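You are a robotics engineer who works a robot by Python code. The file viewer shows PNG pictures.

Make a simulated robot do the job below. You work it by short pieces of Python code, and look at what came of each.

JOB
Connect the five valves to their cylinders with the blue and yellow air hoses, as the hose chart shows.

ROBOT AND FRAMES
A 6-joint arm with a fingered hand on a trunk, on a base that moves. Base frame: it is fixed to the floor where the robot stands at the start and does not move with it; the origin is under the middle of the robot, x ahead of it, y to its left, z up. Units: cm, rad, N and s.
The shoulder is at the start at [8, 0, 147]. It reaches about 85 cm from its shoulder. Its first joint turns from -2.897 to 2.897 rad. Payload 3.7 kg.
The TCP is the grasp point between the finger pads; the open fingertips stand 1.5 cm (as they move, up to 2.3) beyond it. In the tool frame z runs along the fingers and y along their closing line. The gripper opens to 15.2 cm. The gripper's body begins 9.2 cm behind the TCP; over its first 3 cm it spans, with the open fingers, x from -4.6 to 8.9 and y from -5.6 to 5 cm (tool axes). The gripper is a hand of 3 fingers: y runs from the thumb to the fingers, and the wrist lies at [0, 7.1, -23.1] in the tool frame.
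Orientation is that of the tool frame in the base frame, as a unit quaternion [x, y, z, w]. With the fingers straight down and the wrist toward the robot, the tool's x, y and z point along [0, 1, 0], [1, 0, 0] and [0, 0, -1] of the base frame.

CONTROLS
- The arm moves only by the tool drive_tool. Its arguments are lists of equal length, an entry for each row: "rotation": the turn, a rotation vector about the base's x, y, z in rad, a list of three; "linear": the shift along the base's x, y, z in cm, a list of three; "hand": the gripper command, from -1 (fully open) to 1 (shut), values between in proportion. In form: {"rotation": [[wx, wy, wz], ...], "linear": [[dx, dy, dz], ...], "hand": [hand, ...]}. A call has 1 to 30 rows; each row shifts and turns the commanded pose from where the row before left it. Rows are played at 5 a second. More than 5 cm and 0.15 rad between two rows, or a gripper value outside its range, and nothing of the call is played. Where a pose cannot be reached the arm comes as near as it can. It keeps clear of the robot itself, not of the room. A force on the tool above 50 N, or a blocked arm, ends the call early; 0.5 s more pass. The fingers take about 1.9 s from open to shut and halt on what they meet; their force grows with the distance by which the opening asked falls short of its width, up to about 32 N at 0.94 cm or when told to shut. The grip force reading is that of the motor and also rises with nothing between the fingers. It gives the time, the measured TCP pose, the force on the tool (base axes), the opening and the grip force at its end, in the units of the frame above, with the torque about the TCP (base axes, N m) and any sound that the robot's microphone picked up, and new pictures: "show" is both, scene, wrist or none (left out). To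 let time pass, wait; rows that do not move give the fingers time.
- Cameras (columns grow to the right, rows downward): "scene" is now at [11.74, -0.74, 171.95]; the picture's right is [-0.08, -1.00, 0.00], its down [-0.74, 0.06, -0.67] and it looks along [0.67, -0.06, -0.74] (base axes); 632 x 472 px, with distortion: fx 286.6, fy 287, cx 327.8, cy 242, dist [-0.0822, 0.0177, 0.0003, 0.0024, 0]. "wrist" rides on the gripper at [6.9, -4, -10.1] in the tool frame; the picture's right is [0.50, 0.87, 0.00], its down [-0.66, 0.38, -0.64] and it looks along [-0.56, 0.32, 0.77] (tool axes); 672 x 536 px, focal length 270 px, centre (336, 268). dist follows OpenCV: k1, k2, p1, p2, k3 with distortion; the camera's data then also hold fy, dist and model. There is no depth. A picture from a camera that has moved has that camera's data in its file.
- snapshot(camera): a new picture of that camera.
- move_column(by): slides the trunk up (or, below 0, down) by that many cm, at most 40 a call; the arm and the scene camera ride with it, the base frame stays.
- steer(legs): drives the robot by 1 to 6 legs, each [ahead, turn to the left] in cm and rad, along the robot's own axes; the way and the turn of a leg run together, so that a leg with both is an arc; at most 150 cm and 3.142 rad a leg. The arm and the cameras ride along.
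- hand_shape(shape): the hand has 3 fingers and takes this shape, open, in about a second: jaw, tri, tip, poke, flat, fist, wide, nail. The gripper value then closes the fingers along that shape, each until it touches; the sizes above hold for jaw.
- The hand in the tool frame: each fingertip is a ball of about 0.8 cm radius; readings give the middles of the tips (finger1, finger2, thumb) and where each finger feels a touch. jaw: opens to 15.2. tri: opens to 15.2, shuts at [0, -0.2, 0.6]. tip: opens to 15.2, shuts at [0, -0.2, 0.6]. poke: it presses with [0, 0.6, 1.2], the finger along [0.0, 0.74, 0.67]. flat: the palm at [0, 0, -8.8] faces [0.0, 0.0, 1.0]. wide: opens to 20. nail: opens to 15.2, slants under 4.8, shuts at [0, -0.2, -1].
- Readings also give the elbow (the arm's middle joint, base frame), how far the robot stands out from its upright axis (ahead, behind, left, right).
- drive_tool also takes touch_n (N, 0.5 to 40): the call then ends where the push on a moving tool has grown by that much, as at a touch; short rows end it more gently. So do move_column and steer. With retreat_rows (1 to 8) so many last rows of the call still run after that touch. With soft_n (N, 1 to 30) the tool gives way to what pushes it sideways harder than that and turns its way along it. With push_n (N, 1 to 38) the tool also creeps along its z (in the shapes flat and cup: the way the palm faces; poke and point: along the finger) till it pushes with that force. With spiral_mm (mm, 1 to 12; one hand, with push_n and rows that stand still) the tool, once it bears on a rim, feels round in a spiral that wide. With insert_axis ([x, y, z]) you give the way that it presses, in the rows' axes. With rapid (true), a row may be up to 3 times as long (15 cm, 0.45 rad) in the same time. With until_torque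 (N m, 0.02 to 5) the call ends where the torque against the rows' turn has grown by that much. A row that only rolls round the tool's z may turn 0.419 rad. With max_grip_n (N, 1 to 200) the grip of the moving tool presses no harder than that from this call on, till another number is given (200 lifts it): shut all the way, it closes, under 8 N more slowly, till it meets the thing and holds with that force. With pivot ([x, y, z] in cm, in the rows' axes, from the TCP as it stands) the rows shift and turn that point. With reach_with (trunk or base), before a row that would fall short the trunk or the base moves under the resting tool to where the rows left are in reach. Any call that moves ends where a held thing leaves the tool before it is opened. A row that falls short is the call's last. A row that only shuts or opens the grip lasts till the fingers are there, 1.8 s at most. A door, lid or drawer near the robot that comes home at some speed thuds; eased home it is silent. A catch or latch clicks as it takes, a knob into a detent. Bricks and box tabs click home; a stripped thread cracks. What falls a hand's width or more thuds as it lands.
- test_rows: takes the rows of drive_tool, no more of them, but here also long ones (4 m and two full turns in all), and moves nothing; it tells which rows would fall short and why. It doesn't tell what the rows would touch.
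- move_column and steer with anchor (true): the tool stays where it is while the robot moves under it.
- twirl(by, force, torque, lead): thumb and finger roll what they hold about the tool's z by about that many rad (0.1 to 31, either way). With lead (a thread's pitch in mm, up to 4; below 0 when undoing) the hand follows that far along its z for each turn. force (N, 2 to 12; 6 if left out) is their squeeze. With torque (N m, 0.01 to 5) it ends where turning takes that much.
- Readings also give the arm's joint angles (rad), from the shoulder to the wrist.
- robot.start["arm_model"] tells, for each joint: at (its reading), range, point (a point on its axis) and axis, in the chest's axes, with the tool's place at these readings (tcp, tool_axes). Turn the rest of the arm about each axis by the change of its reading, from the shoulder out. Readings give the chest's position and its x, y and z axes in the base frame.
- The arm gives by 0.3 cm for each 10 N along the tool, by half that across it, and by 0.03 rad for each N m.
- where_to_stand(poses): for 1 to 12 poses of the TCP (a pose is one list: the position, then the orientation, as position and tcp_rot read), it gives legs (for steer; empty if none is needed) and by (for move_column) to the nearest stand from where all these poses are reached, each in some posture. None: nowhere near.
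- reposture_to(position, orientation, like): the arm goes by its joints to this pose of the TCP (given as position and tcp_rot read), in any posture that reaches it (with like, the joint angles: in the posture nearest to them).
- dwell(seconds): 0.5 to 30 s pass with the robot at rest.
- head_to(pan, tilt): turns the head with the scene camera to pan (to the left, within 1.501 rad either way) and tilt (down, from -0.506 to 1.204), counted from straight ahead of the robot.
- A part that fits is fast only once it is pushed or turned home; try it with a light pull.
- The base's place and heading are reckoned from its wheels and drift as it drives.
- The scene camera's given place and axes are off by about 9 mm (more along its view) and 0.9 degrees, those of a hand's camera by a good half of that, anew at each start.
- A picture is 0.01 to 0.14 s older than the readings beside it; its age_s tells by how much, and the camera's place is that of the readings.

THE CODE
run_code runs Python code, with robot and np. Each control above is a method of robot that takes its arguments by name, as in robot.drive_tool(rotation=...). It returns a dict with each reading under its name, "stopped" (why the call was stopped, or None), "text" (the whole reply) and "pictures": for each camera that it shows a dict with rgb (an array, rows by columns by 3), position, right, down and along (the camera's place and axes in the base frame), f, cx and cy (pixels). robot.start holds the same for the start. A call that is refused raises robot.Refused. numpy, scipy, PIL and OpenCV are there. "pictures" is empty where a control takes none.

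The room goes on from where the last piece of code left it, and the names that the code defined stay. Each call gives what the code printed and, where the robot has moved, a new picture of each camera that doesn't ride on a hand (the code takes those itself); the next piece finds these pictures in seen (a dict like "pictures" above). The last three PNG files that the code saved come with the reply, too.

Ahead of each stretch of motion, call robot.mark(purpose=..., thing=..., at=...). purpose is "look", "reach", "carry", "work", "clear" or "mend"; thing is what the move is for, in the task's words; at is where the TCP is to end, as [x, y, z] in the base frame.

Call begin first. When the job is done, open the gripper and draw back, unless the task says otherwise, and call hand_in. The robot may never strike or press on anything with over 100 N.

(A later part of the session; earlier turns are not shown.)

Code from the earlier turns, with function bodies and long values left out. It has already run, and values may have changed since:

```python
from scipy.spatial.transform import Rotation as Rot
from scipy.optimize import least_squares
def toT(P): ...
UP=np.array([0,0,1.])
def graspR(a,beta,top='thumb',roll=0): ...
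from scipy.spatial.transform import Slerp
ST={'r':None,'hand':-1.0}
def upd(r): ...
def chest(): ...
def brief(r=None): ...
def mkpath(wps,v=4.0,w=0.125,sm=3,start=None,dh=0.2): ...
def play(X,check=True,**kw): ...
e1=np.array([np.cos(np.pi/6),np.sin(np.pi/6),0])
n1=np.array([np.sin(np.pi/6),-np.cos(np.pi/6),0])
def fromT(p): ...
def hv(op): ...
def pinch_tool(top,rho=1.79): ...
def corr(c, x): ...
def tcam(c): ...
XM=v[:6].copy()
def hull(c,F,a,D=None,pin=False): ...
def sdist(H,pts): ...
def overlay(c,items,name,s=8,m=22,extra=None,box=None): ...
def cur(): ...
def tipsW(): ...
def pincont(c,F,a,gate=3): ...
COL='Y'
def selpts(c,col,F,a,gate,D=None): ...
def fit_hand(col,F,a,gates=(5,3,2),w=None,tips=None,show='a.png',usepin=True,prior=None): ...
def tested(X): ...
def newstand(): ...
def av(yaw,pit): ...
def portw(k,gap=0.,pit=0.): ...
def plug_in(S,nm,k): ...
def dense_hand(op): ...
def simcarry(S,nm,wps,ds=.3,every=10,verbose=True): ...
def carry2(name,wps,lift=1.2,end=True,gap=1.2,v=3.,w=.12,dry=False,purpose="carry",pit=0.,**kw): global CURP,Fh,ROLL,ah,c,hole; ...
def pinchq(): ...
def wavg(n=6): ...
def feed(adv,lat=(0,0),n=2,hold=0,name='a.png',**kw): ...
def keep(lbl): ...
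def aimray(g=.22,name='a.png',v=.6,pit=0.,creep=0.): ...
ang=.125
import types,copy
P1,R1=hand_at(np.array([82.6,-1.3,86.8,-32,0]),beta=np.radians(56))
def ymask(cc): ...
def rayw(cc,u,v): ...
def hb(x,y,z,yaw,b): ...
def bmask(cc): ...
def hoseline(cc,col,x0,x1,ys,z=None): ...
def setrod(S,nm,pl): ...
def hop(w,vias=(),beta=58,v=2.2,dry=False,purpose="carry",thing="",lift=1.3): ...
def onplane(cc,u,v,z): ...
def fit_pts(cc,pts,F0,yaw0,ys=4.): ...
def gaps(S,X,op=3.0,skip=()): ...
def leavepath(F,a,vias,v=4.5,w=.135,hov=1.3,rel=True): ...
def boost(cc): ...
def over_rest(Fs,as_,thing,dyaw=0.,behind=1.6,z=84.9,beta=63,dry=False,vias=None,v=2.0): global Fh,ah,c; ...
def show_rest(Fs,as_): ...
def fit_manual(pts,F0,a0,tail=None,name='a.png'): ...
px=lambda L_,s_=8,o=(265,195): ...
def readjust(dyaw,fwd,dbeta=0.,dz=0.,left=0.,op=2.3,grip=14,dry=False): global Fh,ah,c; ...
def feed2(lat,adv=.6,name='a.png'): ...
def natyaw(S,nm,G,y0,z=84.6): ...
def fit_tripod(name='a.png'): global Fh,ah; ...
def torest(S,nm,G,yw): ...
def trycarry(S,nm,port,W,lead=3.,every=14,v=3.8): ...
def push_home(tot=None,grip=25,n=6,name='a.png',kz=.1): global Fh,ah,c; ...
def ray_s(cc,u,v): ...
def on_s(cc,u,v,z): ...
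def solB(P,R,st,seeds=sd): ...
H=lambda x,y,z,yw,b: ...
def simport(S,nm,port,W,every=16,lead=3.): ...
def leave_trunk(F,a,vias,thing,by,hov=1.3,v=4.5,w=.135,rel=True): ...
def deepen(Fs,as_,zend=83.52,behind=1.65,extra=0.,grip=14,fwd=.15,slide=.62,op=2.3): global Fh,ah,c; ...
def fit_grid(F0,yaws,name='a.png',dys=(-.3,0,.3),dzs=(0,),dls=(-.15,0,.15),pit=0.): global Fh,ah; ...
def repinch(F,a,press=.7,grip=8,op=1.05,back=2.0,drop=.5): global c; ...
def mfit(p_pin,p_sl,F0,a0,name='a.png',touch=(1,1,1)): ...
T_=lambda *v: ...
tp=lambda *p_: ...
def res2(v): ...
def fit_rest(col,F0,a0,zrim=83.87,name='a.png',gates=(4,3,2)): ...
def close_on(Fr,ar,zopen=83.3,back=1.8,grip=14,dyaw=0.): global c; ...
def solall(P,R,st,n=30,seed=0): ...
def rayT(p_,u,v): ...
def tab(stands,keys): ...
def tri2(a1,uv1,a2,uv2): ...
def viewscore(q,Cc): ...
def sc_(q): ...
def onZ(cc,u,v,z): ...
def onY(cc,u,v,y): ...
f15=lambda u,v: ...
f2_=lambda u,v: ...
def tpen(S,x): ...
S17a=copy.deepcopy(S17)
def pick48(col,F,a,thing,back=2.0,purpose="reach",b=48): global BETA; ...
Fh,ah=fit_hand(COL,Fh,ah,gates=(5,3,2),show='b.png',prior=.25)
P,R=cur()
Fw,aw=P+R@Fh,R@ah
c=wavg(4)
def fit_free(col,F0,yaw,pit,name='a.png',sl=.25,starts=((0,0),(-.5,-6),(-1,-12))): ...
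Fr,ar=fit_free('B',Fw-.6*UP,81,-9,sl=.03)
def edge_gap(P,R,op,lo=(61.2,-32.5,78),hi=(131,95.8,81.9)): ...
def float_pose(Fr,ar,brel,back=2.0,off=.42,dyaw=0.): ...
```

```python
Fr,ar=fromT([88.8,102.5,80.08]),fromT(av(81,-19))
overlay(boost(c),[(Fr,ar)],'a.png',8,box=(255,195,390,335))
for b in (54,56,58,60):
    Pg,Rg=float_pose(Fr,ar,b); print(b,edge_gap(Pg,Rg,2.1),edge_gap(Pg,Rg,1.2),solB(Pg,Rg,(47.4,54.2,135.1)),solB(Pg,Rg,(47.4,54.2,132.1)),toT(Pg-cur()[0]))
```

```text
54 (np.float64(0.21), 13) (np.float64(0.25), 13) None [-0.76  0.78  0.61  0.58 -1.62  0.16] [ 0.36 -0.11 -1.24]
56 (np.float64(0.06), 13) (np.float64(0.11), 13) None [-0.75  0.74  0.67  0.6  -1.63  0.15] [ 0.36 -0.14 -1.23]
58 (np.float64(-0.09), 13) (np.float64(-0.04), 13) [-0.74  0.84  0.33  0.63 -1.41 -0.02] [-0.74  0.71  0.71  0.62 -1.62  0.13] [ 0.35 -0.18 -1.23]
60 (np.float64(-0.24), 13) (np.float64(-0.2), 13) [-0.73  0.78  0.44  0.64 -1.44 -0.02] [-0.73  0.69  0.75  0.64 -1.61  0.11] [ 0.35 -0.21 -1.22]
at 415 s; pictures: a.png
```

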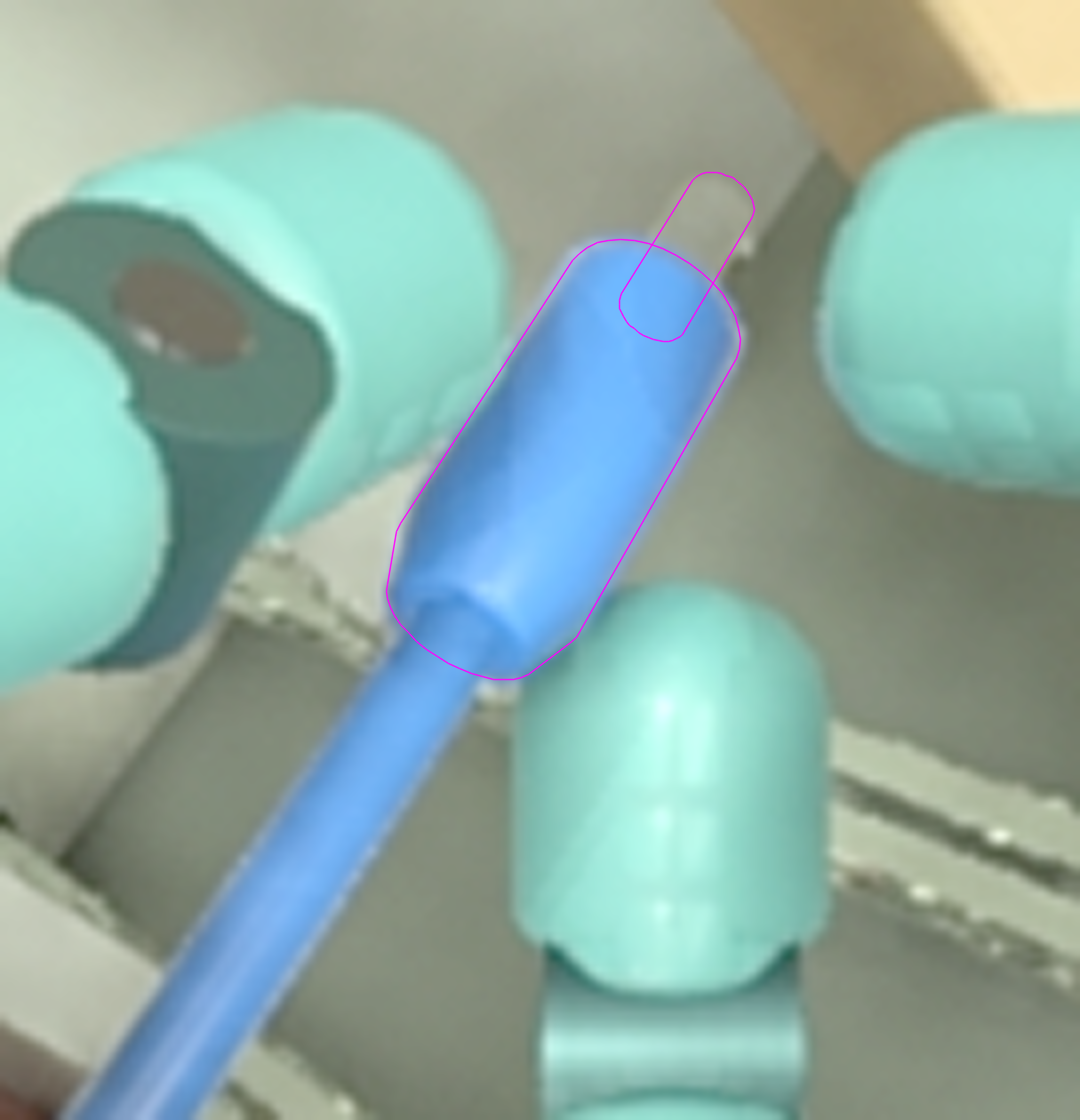

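```python
Pg,Rg=float_pose(Fr,ar,55)
robot.mark(purpose="reach",thing="the hanging blue plug for STOP IN: a deeper grip",at=Pg.tolist())
r=upd(robot.move_column(by=-3,anchor=True)); newstand(); C,Rb=chest(); brief(); c=wavg(3)
P,R=cur(); d=Pg-P; dh=d-UP*d[2]
X=mkpath([(P+dh+.15*d[2]*UP,Slerp([0,1],Rot.from_matrix([R,Rg]))(.6).as_matrix(),None,.4),(Pg,Rg,None,.45)],sm=1,w=.09)
r=play(tested(X)); brief(); c=wavg(4)
Fr,ar=fit_free('B',Fr,81,-19,sl=.2,starts=((0,0),(.2,0),(-.2,0)))
```

```text
t 416.4 stop None P [108.98, 78.2, 82.46] F [-0.3, 0.1, 0.3] w 2.61 ff 0.1 q [-0.728, 0.651, 0.0, 0.836, 0.665, -1.637, 0.098] chest z 132.22
   fingertips [[1.77, 1.08, 0.61], [-1.79, 1.01, 0.59], [0.05, -2.07, 0.67]]
t 417.5 stop None P [109.24, 78.14, 81.62] F [0.4, 1.6, 4.4] w 2.59 ff 0.0 q [-0.761, 0.777, 0.0, 0.627, 0.583, -1.625, 0.161] chest z 132.05
   fingertips [[1.77, 1.08, 0.61], [-1.7, 1.0, 0.64], [0.05, -2.07, 0.67]]
   touch [None, [-4.8, 1.94, -2.84], None]
   joints allow a turn about the tool's z of [2.443, -3.316]
plug [ 88.89 102.47  80.09] [ 80.08 -19.91] left -0.11 up 0.29 back 2.04 beta 55.5 121 140
at 418 s; pictures: scene, a.png
```

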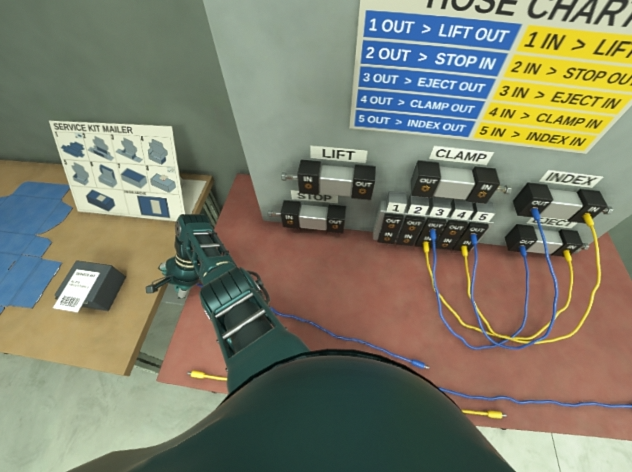

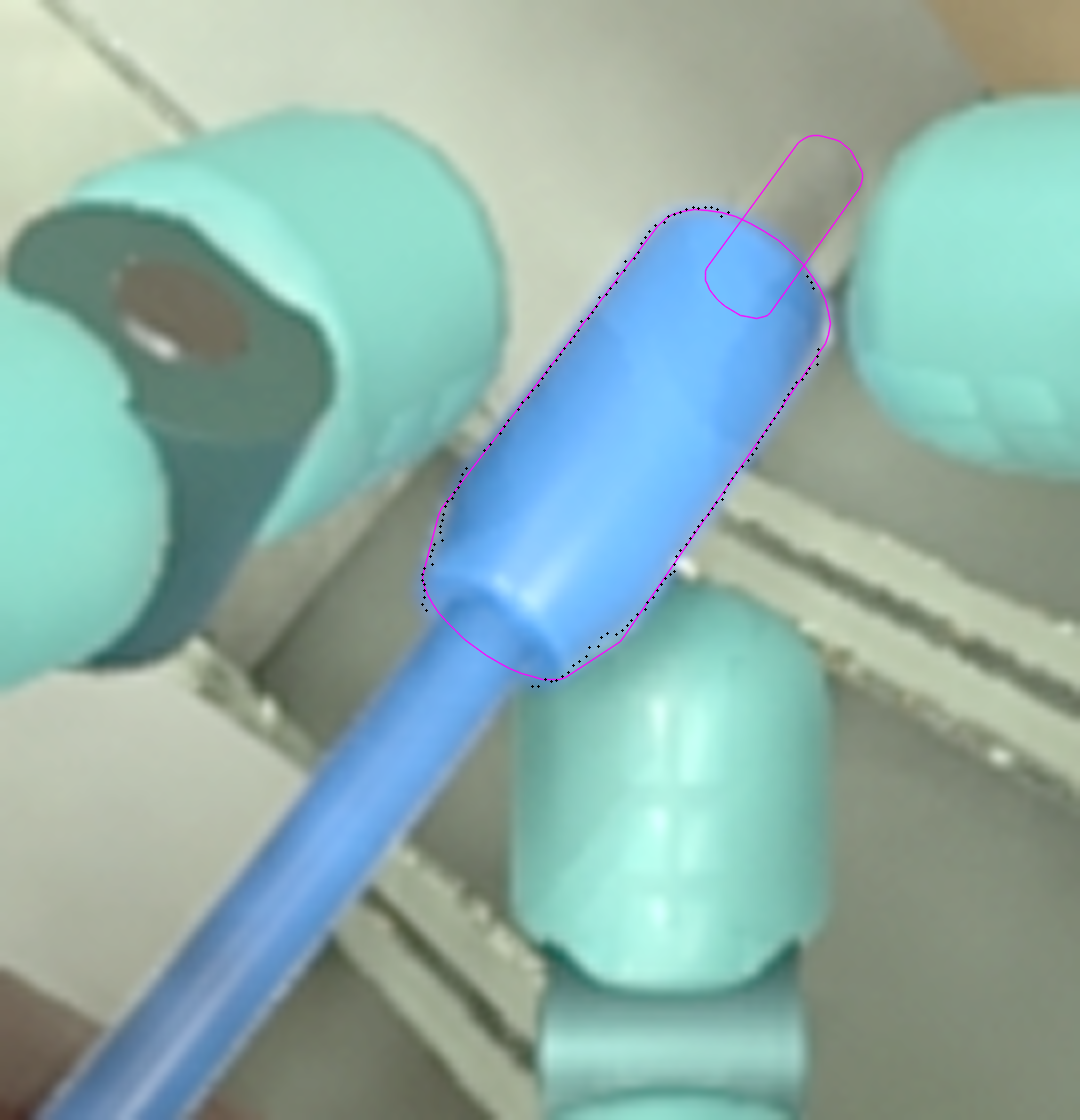

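```python
P,R=cur(); print('touch',toT(P+R@np.array(ST['r']['touch'][1])),'gap now',edge_gap(P,R,2.5))
for b in (44,46,48,50):
    for dy in (0,6):
        Pg,Rg=float_pose(Fr,ar,b,off=.32,dyaw=dy,back=2.0); print(b,dy,edge_gap(Pg,Rg,2.5),solB(Pg,Rg,(47.4,54.2,132.1)),toT(Pg-P))
```

```text
touch [91.93 96.09 82.1 ] gap now (np.float64(0.45), 12)
44 0 (np.float64(0.73), 12) None [ 0.07 -0.01 -0.32]
44 6 (np.float64(1.04), 12) None [ 0.04 -0.   -0.32]
46 0 (np.float64(0.62), 12) None [ 0.07 -0.03 -0.3 ]
46 6 (np.float64(0.93), 12) None [ 0.04 -0.03 -0.3 ]
48 0 (np.float64(0.5), 12) None [ 0.06 -0.06 -0.29]
48 6 (np.float64(0.82), 12) None [ 0.04 -0.06 -0.29]
50 0 (np.float64(0.4), 12) [-0.78  0.88  0.43  0.54 -1.59  0.2 ] [ 0.06 -0.09 -0.28]
50 6 (np.float64(0.72), 12) None [ 0.04 -0.09 -0.28]
at 418 s; pictures: none, as the robot has not moved
```

```python
Po,Ro=X[-1,:3].copy(),Rot.from_quat(X[-1,3:7]).as_matrix()
Pg,Rg=float_pose(Fr,ar,48.5,off=.34,dyaw=6,back=2.05)
X=mkpath([(Pg,Rg,None,.45)],sm=1,w=.06,start=(Po,Ro))
r=upd(robot.move_column(by=-3,anchor=True)); newstand(); C,Rb=chest(); brief(); c=wavg(3)
r=play(tested(X)); brief(); c=wavg(4)
Fr,ar=fit_free('B',Fr,80,-19.5,sl=.2,starts=((0,0),(.2,0),(-.2,0)))
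```

```text
t 418.7 stop None P [109.21, 78.18, 81.61] F [0.7, 3.4, 3.2] w 2.58 ff 0.1 q [-0.763, 0.738, 0.0, 0.815, 0.592, -1.749, 0.244] chest z 129.25
   fingertips [[1.77, 1.08, 0.61], [-1.81, 1.0, 0.59], [0.05, -2.07, 0.67]]
   touch [None, [-4.73, 1.97, -2.82], None]
t 419.9 stop None P [109.17, 77.96, 81.44] F [-0.4, -0.1, -0.2] w 2.67 ff 0.1 q [-0.785, 0.93, 0.0, 0.468, 0.503, -1.733, 0.173] chest z 129.01
   fingertips [[1.77, 1.08, 0.61], [-1.93, 1.1, 0.57], [0.05, -2.07, 0.67]]
   joints allow a turn about the tool's z of [2.618, -3.316]
plug [ 88.74 102.34  80.17] [ 80.22 -20.04] left 0.14 up 0.46 back 2.24 beta 48.6 99 122
at 420 s; pictures: scene, a.png
```

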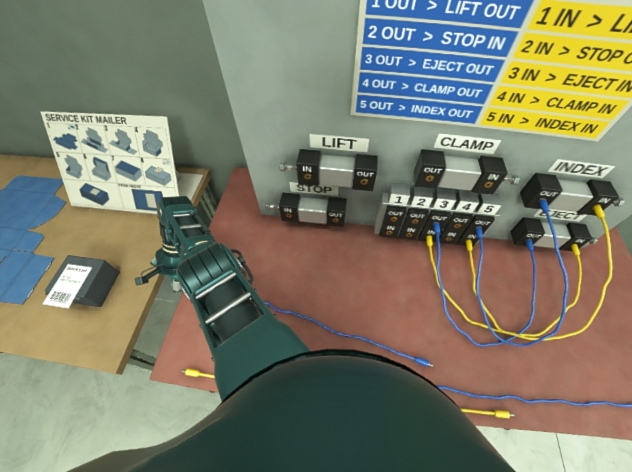

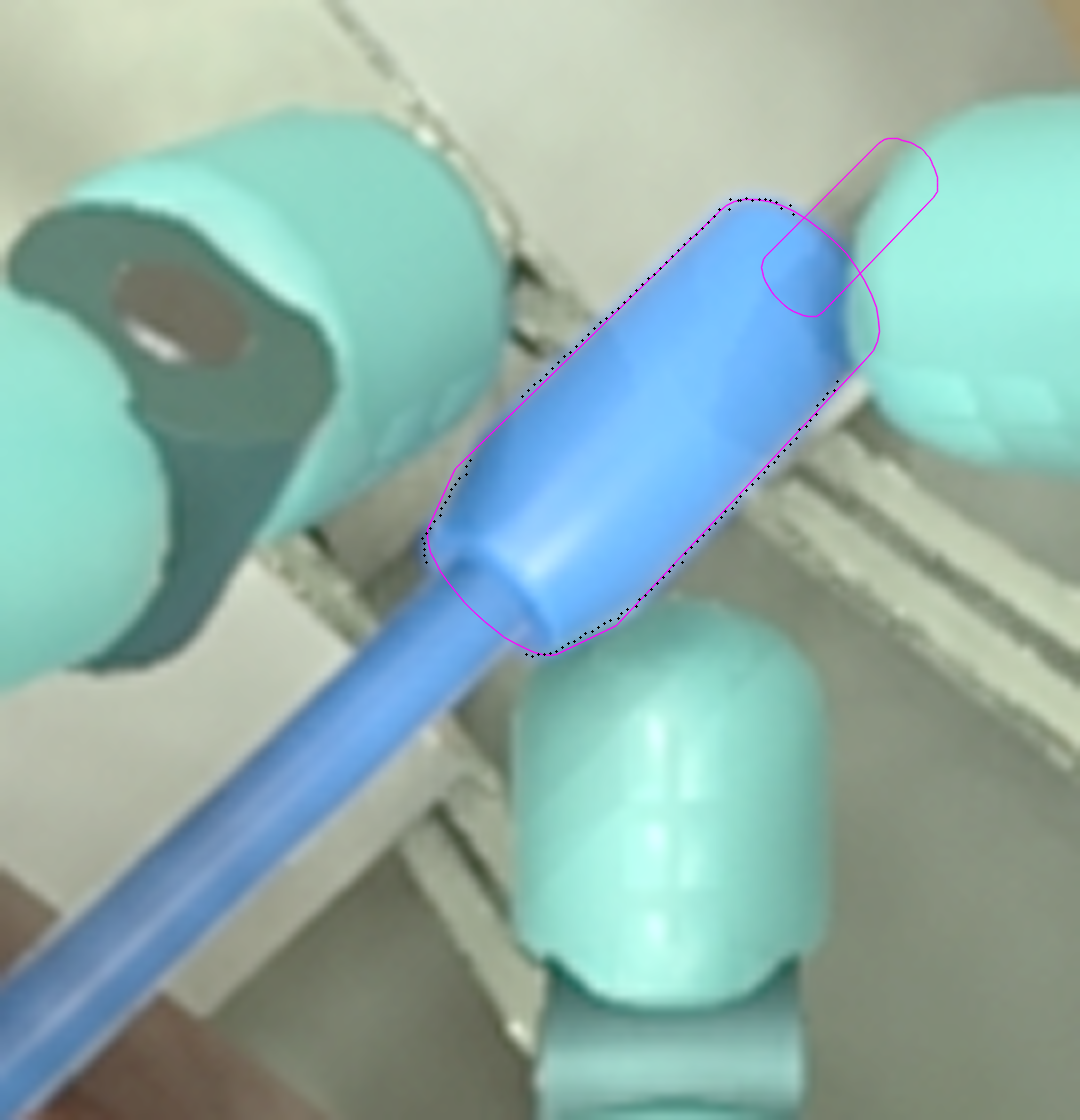

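```python
l_=np.cross(UP,ar); l_/=np.linalg.norm(l_); u_=np.cross(ar,l_)
r=upd(robot.drive_tool(rotation=[[0,0,0]]*5,linear=[(-.16*u_+.12*ar+.05*l_).tolist()]+[[0,0,0]]*4,hand=[ST['hand']]*2+[1.]*3,max_grip_n=14)); ST['hand']=1.; brief(); c=wavg(4)
def fit_tripod(name='a.png',betas=(54,62,70)):
    global Fh,ah
    import io,contextlib
    best=None; cam=corr(tcam(ST['w']),XM); t=np.array(ST['r']['fingertips']); ctr=t.mean(0)
    for d_ in (-.25,.15):
      for b_ in betas:
        for l_ in (-7,0,7):
            a0=np.cos(np.radians(b_))*e1+np.sin(np.radians(b_))*np.array([0,0,1.])+np.radians(l_)*n1; a0/=np.linalg.norm(a0); F0=ctr+(1.75+d_)*a0-.1*e1
            with contextlib.redirect_stdout(io.StringIO()): F1,a1=fit_hand(COL,F0,a0,gates=(4,3,2),show=None,prior=.25)
            q=selpts(cam,COL,F1,a1,2); qp=pincont(cam,F1,a1,2)
            sc=((np.abs(sdist(hull(cam,F1,a1)[1],q))<.7).sum() if len(q) else 0)+((np.abs(sdist(hull(cam,F1,a1,pin=True)[1],qp))<.7).sum() if len(qp) else 0)
            if best is None or sc>best[0]: best=(sc,F1,a1)
    Fh,ah=fit_hand(COL,best[1],best[2],gates=(2,),show=None,prior=.25); P,R=cur(); pinchq(); print('world',toT(P+R@Fh),ang(toT(R@ah)))
    overlay(boost(c),[(P+R@Fh,R@ah)],name,8,box=(265,195,390,325))
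fit_tripod(); keep('tripod')
```

```text
t 421.5 stop None P [109.25, 78.09, 81.33] F [-0.1, -0.2, -0.6] w 1.47 ff 10.3 q [-0.787, 0.944, 0.0, 0.429, 0.501, -1.71, 0.162] chest z 129.01
   mean force [0.12, 0.2, 0.14]
   fingertips [[0.89, 0.53, 0.34], [-1.26, 0.71, 0.47], [0.06, -1.26, 0.55]]
   touch [[0.45, 0.49, 1.08], [-0.95, 0.34, 0.53], [-0.2, -0.83, 0.39]]
   joints allow a turn about the tool's z of [2.618, -3.316]
inhand F [0.17 0.43 1.79] a [0.38 0.37 0.85] beta 58.5 lat -7.7 d [1.34 1.2  1.2 ] back [0.91 1.55 1.72] n 51 0 rms 0.35
d23 2.37 offset(touch) 0.06 offset(fit) 0.2 top 1.04 True
world [ 88.86 101.99  79.94] [ 77.2  -29.84]
at 422 s; pictures: scene, a.png
```

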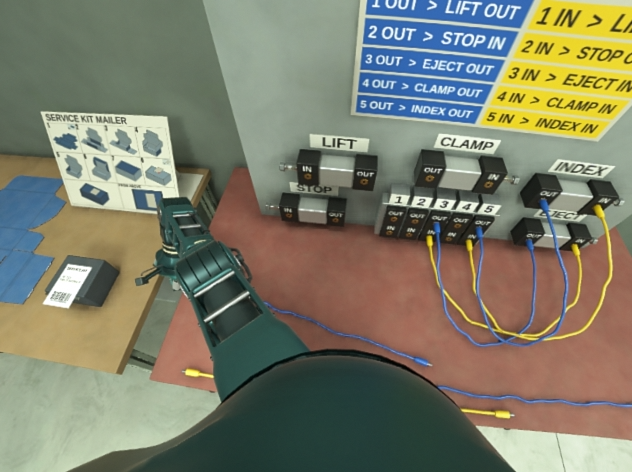

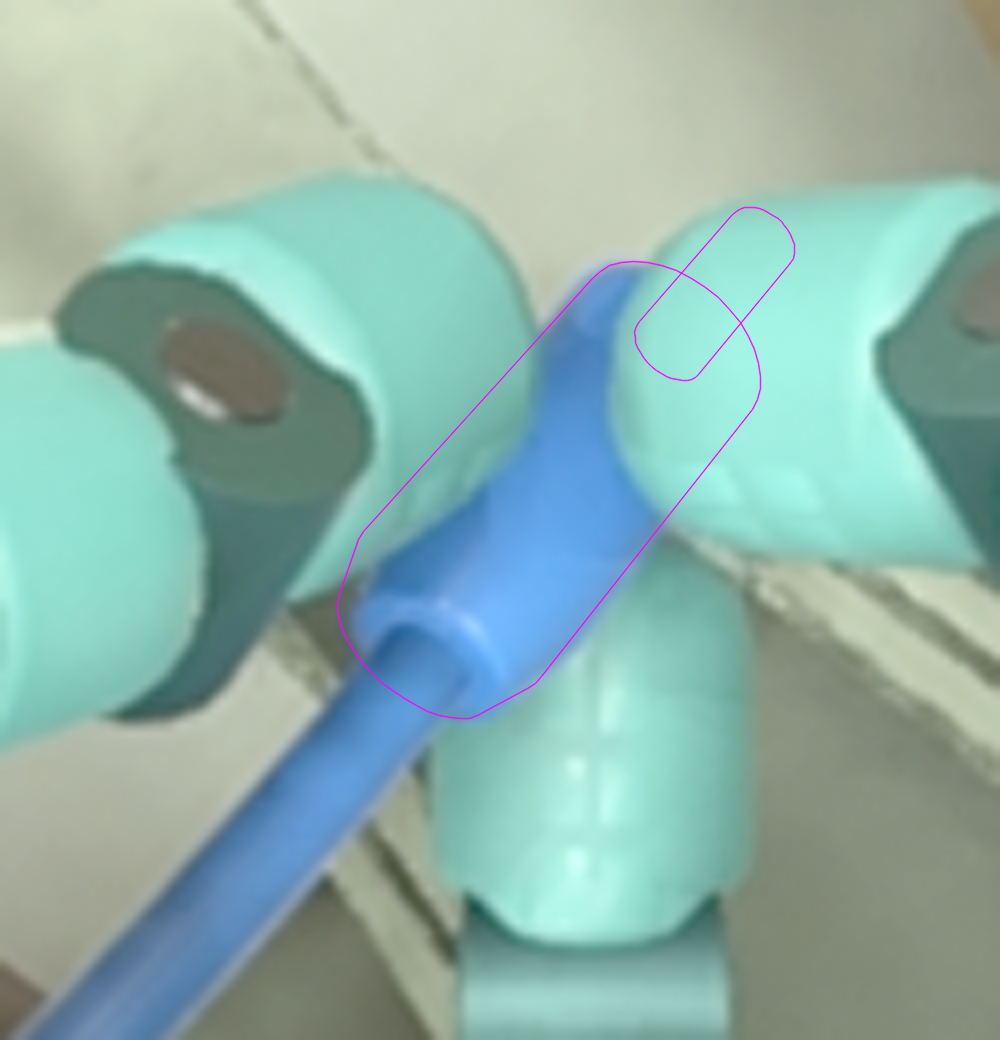

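```python
Fp,ap=fromT([89.02,103.35,79.45]),fromT(av(80,-23))
for b in (54,57):
    Pg,Rg=float_pose(Fp,ap,b,off=.42,dyaw=-3,back=2.05); print(b,edge_gap(Pg,Rg,2.5),solB(Pg,Rg,(47.4,54.2,129)),toT(Pg-cur()[0]))
Pg,Rg=float_pose(Fp,ap,55,off=.42,dyaw=-3,back=2.05); assert edge_gap(Pg,Rg,2.5)[0]>.68
P,R=cur(); R1=Slerp([0,1],Rot.from_matrix([R,Rg]))(.4).as_matrix(); P1=(Fp-1.7*ap)-R1@(Fh-1.7*ah)
X=mkpath([(P1,R1,None,.5),(P1,R1,hv(2.45),.5),(Pg,Rg,None,.4)],sm=1,w=.07,dh=.4)
r=play(tested(X)); brief(); r=upd(robot.dwell(seconds=.5)); c=wavg(4); brief()
Fr,ar=fit_free('B',Fp,80,-23,sl=.2,starts=((0,0),(.3,2),(-.3,-2)))
```

```text
54 (np.float64(0.18), 13) [-0.79  0.8   0.69  0.57 -1.7   0.34] [ 0.22  0.77 -0.6 ]
57 (np.float64(-0.08), 13) [-0.78  0.75  0.78  0.6  -1.7   0.32] [ 0.21  0.72 -0.59]
Traceback (most recent call last):
  File "code337", line 5, in <module>
    Pg,Rg=float_pose(Fp,ap,55,off=.42,dyaw=-3,back=2.05); assert edge_gap(Pg,Rg,2.5)[0]>.68
                                                                 ^^^^^^^^^^^^^^^^^^^^^^^^^^
AssertionError
at 422 s; pictures: none, as the robot has not moved
```

```python
S17b=copy.deepcopy(S17a); simcarry(S17b,'B3L',[(88.5,100.3,80.9,78,-25)],verbose=False)
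W=[(89,100,85,76,-6),(92,93,89.5,62,0),(96,80,91,28,0),(98,72,90,7,1)]
S18=copy.deepcopy(S17b); o=simcarry(S18,'B3L',W+[portw('STOP_IN',3,1),portw('STOP_IN',0,0)],every=14); plug_in(S18,'B3L','STOP_IN'); S18.draw('a.png',o[:,:3])
print({k+e:np.r_[S18.pose(k+e)[0],ang(S18.pose(k+e)[1])[0]].round(0).tolist() for k in S18.names for e in 'LR' if S18.end(k+e)[0] not in S18.fix})
carry2('STOP_IN',W+[portw('STOP_IN',3.,1)],lift=0,v=3.8,gap=2.2,dry=True)
```

```text
x    y    z  yaw pit | axial left up  Mnose Myaw gap_mm
[[  89  100   81   78  -24   38    0  -18  209   15   82]
 [  89  100   85   75   -6   33    1  -24  188   11   73]
 [  91   96   87   69   -3   47    5  -21  205  -18   77]
 [  92   93   89   62    0   47    8  -21  226  -54   81]
 [  93   89   90   52    0   48   13  -19  226 -110   82]
 [  94   85   90   42    0   43   17  -19  224 -145   83]
 [  96   81   91   31    0   38   20  -20  220 -166   83]
 [  97   77   91   21    0   34   23  -20  208 -185   81]
 [  98   73   90   10    1   30   25  -21  196 -187   78]
 [ 100   70   89    0    1   15   17  -26  203  -73   75]
 [ 103   70   89    0    0    1    5  -32  227   44   77]]
{'B3R': [74.0, 21.0, 83.0, -85.0], 'B4L': [68.0, 52.0, 83.0, 89.0], 'B4R': [68.0, -19.0, 83.0, -89.0], 'Y3L': [65.0, 87.0, 83.0, 89.0], 'Y3R': [64.0, 16.0, 83.0, -91.0]}
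[[ -0.79   0.93   0.46   0.5   -1.72   0.17   0.    88.5  100.85  81.34   6.64  -2.18]
 [ -0.75   0.8    0.74   0.6   -1.8    0.18   0.    88.65 100.71  82.47   6.39  -1.07]
 [ -0.67   0.65   1.     0.77  -1.81   0.14   0.    89.05 100.2   84.8    6.14   1.25]
 [ -0.57   0.48   1.32   0.9   -1.82   0.23   0.    90.66  96.62  87.96   7.03   4.44]
 [ -0.46   0.33   1.63   0.93  -1.79   0.39   0.    92.81  90.99  90.31   9.36   6.81]
 [ -0.38   0.22   1.83   0.89  -1.73   0.55   0.    94.47  85.73  90.99  10.24   7.48]
 [ -0.32   0.12   1.97   0.83  -1.65   0.69   0.    96.07  80.48  91.41   8.57   7.9 ]
 [ -0.26   0.04   2.06   0.74  -1.53   0.79   0.    97.45  75.24  91.02   7.09   7.52]
 [ -0.24   0.01   2.05   0.64  -1.4    0.9    0.    99.75  71.34  90.2    4.74   6.7 ]
 [ -0.24   0.04   2.01   0.6   -1.37   0.95   0.   101.3   70.48  89.87   3.18   6.37]
 [ -0.24   0.04   2.01   0.6   -1.37   0.95   0.   101.3   70.48  89.87   3.18   6.37]]
at 422 s; pictures: a.png
```

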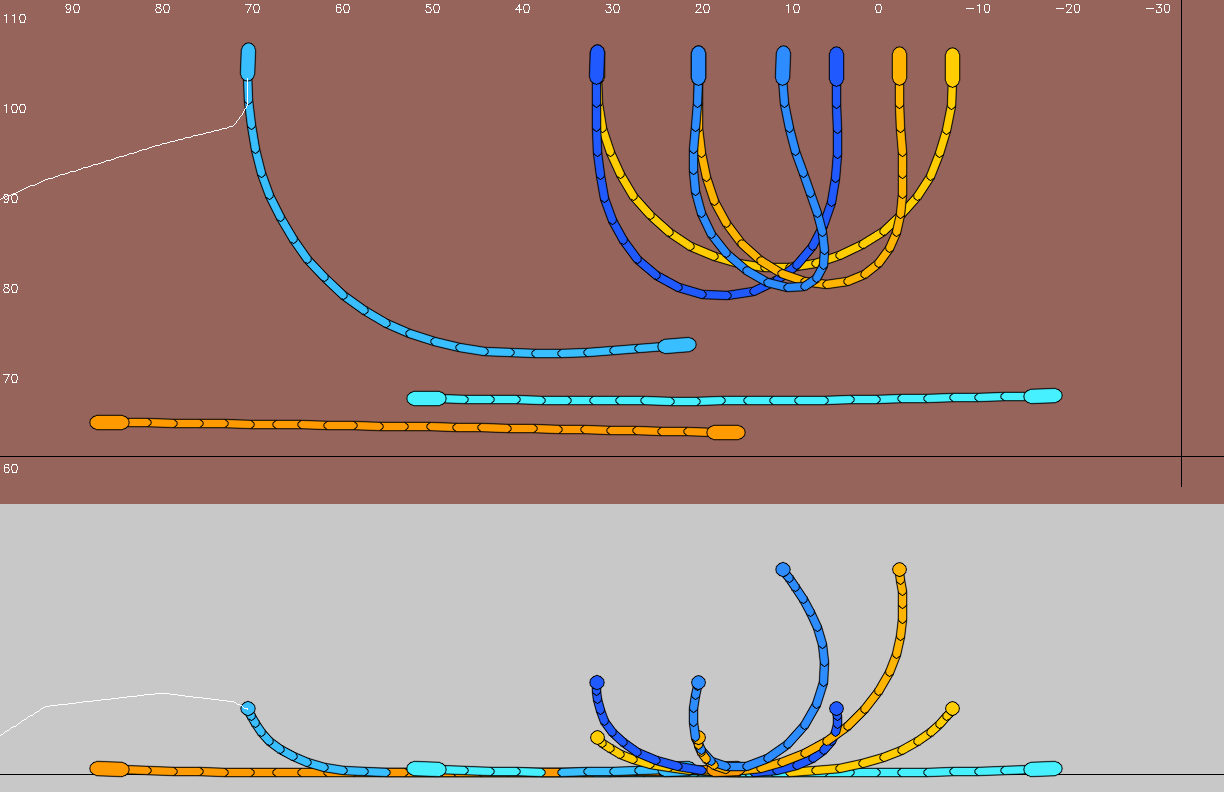

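```python
W=[(89,100,85,76,-6),(92,93,89.5,62,0),(95.5,80,91,28,0),(97,72.5,90,7,1)]
carry2('STOP_IN',W+[portw('STOP_IN',4.,1)],lift=1.2,v=3.8,gap=2.6)
```

```text
t 426.8 stop None P [114.43, 45.59, 90.02] F [0.9, 0.0, -0.5] w 1.37 ff 13.7 q [-0.241, 0.042, 0.0, 2.026, 0.595, -1.384, 0.956] chest z 129.01
   fingertips [[0.89, 0.53, 0.34], [-1.2, 0.7, 0.54], [0.06, -1.26, 0.55]]
   touch [[0.31, 0.3, 0.69], [-0.94, 0.41, 0.44], [-0.19, -0.83, 0.43]]
   joints allow a turn about the tool's z of [1.396, -4.363]
inhand F [0.18 0.35 1.83] a [0.31 0.3  0.9 ] beta 65.3 lat -5.8 d [1.27 1.21 1.21] back [1.08 1.49 1.68] n 42 0 rms 0.26
hole [106.54  70.35  89.23] tip-hole [-2.58  0.24 -0.03] axis [ 0.99  0.04 -0.12]
d23 2.33 offset(touch) 0.08 offset(fit) 0.34 top 1.04 True
at 427 s; pictures: scene, a.png
```

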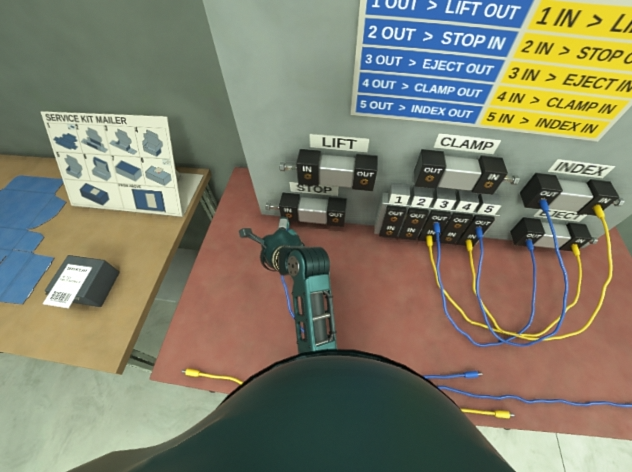

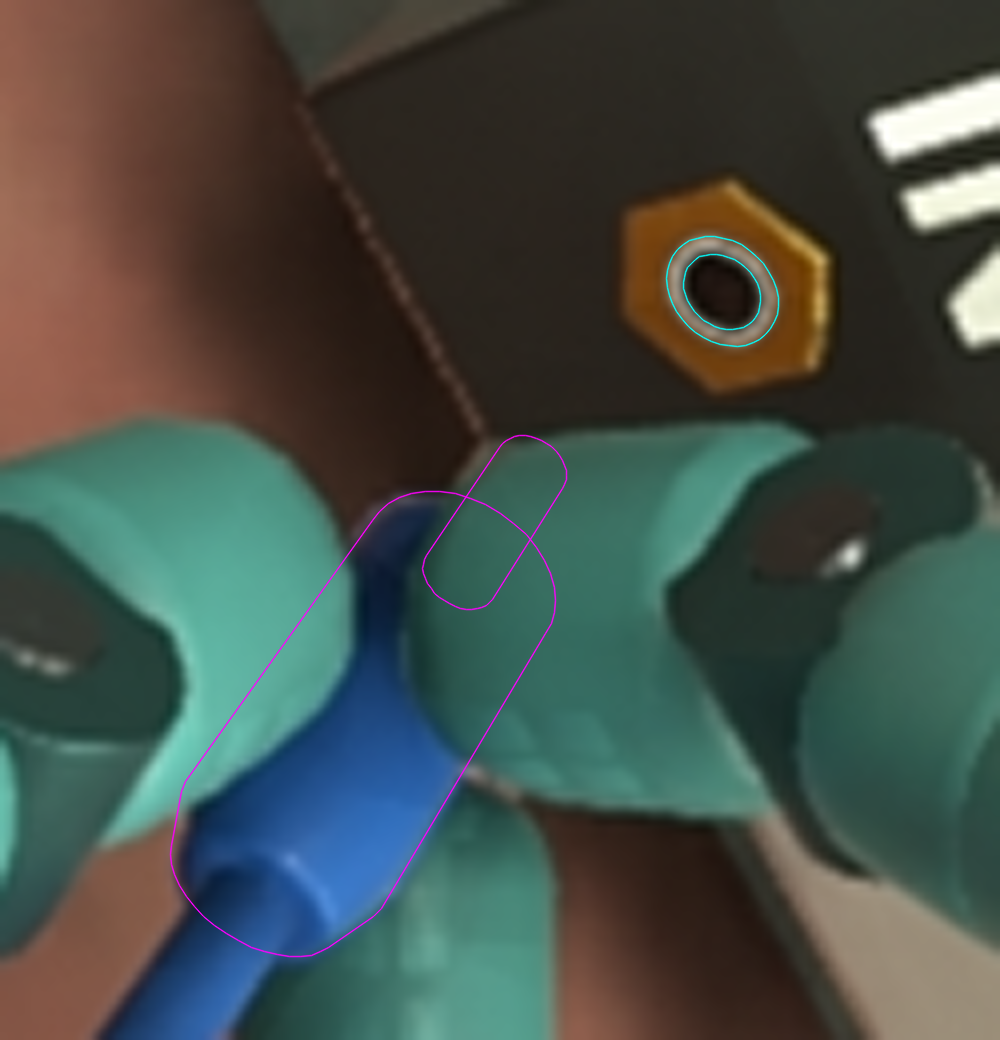

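```python
aimray(.3,v=.8)
```

```text
t 427.9 stop None P [116.55, 45.25, 89.85] F [-0.4, -0.6, -0.1] w 1.37 ff 14.2 q [-0.272, 0.033, 0.0, 1.95, 0.541, -1.189, 0.883] chest z 129.01
   fingertips [[0.89, 0.53, 0.34], [-1.2, 0.7, 0.54], [-0.01, -1.19, 0.49]]
   touch [[0.32, 0.31, 0.71], [-0.87, 0.36, 0.49], [-0.22, -0.79, 0.38]]
   joints allow a turn about the tool's z of [1.222, -4.538]
inhand F [0.15 0.37 1.9 ] a [0.31 0.28 0.91] beta 65.7 lat -5.2 d [1.31 1.16 1.15] back [1.14 1.56 1.77] n 45 0 rms 0.26
t 427.9 hole [106.54  70.39  89.33] px [357.02 221.7 ] tip-hole [-0.2   0.1   0.09] px [-0.89  0.23] axis [1.   0.01 0.  ] F [-0.25 -0.68 -0.1 ]
d23 2.23 offset(touch) 0.09 offset(fit) 0.3 top 1.04 True
at 428 s; pictures: scene, a.png
```

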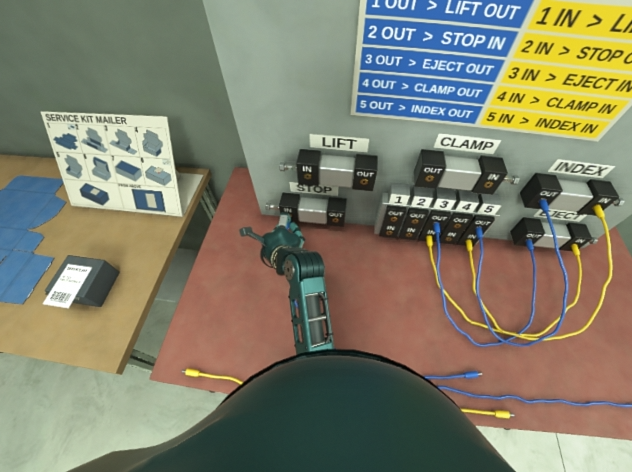

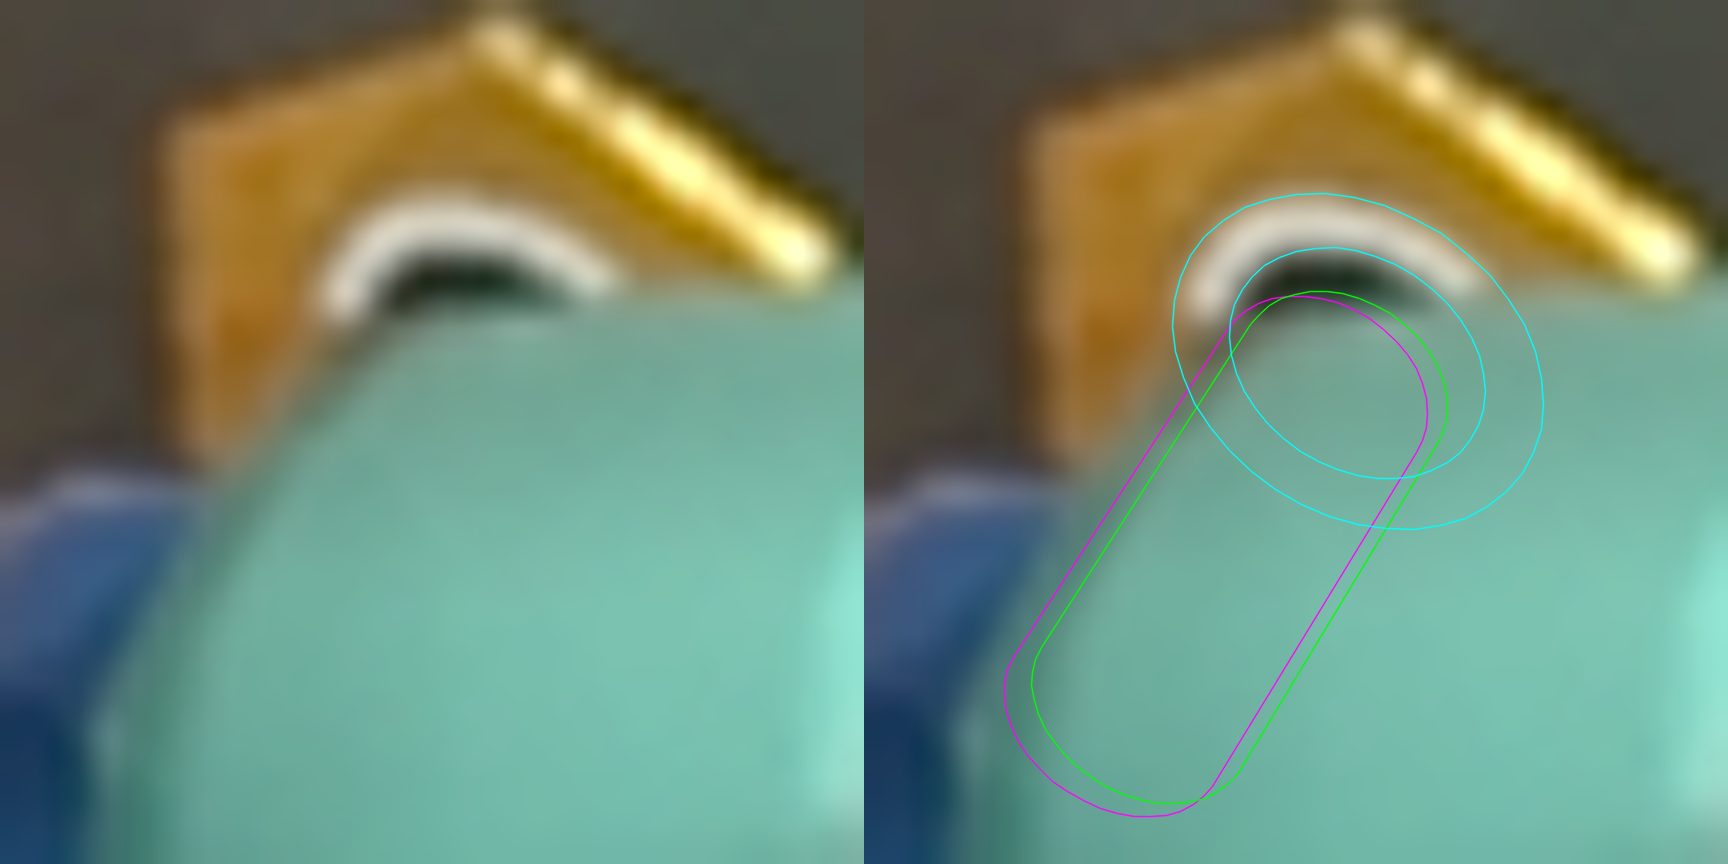

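```python
feed(.35,(-.12,-.09))
```

```text
t 428.8 stop None P [116.71, 45.27, 89.83] F [-2.4, 0.6, 1.3] w 1.37 ff 14.5 q [-0.267, 0.037, 0.0, 1.943, 0.546, -1.187, 0.876] chest z 128.77
   fingertips [[0.89, 0.53, 0.34], [-1.2, 0.7, 0.54], [-0.01, -1.19, 0.49]]
   touch [[0.37, 0.34, 0.84], [-0.91, 0.47, 0.47], [-0.24, -0.77, 0.44]]
   joints allow a turn about the tool's z of [1.222, -4.538]
inhand F [0.13 0.36 1.9 ] a [0.31 0.28 0.91] beta 65.8 lat -5.1 d [1.32 1.15 1.15] back [1.14 1.55 1.76] n 47 0 rms 0.25
t 428.8 hole [106.54  70.45  89.39] px [356.33 221.98] tip-hole [-0.06  0.04  0.01] px [-0.63  0.03] axis [ 1.    0.01 -0.  ] F [-2.47  0.04  1.3 ]
d23 2.23 offset(touch) 0.09 offset(fit) 0.29 top 1.04 True
at 429 s; pictures: scene, a.png
```

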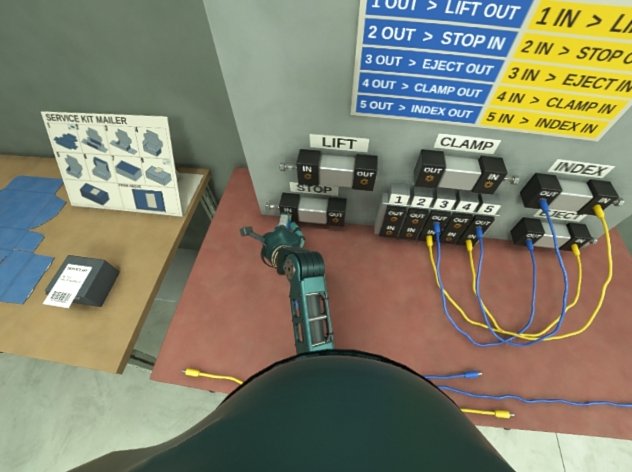

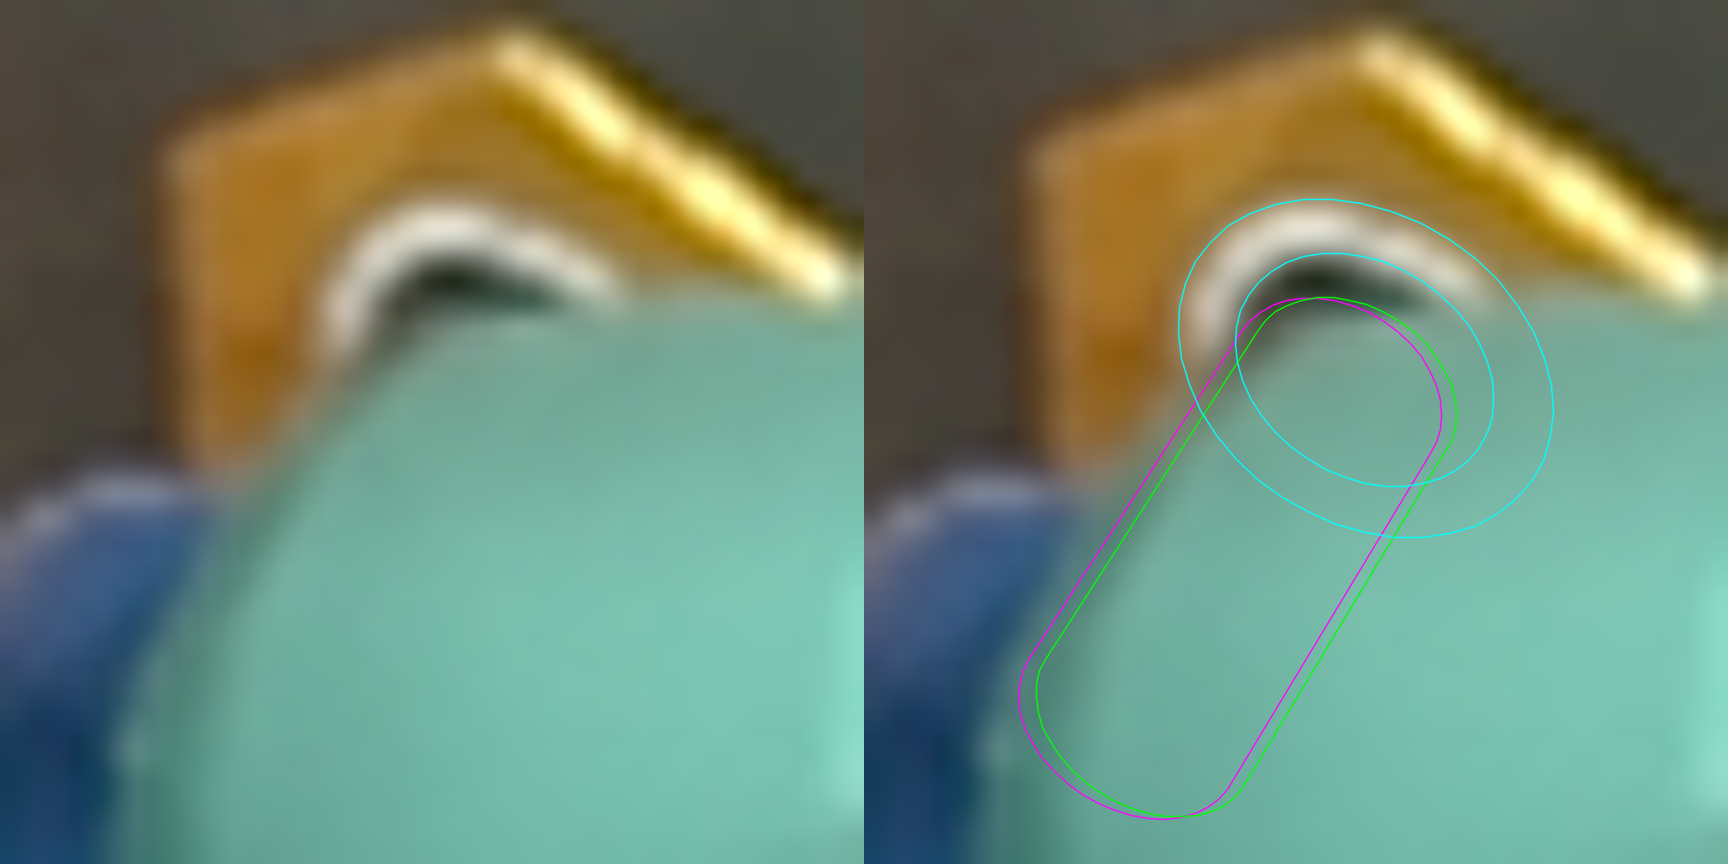

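```python
feed2((-.02,.09),adv=.25)
```

```text
t 430.1 stop None P [116.78, 45.2, 89.89] F [-4.3, 1.8, 1.7] w 1.34 ff 14.0 q [-0.265, 0.042, 0.0, 1.939, 0.55, -1.19, 0.874] chest z 128.98
   fingertips [[0.89, 0.53, 0.34], [-1.2, 0.7, 0.54], [-0.01, -1.19, 0.49]]
   touch [[0.42, 0.36, 0.9], [-0.92, 0.41, 0.52], [-0.17, -0.82, 0.42]]
   joints allow a turn about the tool's z of [1.222, -4.538]
inhand F [0.12 0.35 1.89] a [0.31 0.28 0.91] beta 65.8 lat -5.1 d [1.33 1.15 1.14] back [1.12 1.53 1.74] n 50 0 rms 0.26
t 430.1 hole [106.54  70.47  89.37] px [354.79 223.42] tip-hole [-0.02  0.06  0.09] px [ 0.68 -1.16] axis [1.   0.01 0.  ] F [-4.6   0.77  1.7 ]
d23 2.23 offset(touch) 0.08 offset(fit) 0.28 top 1.04 True
at 430 s; pictures: scene, a.png
```

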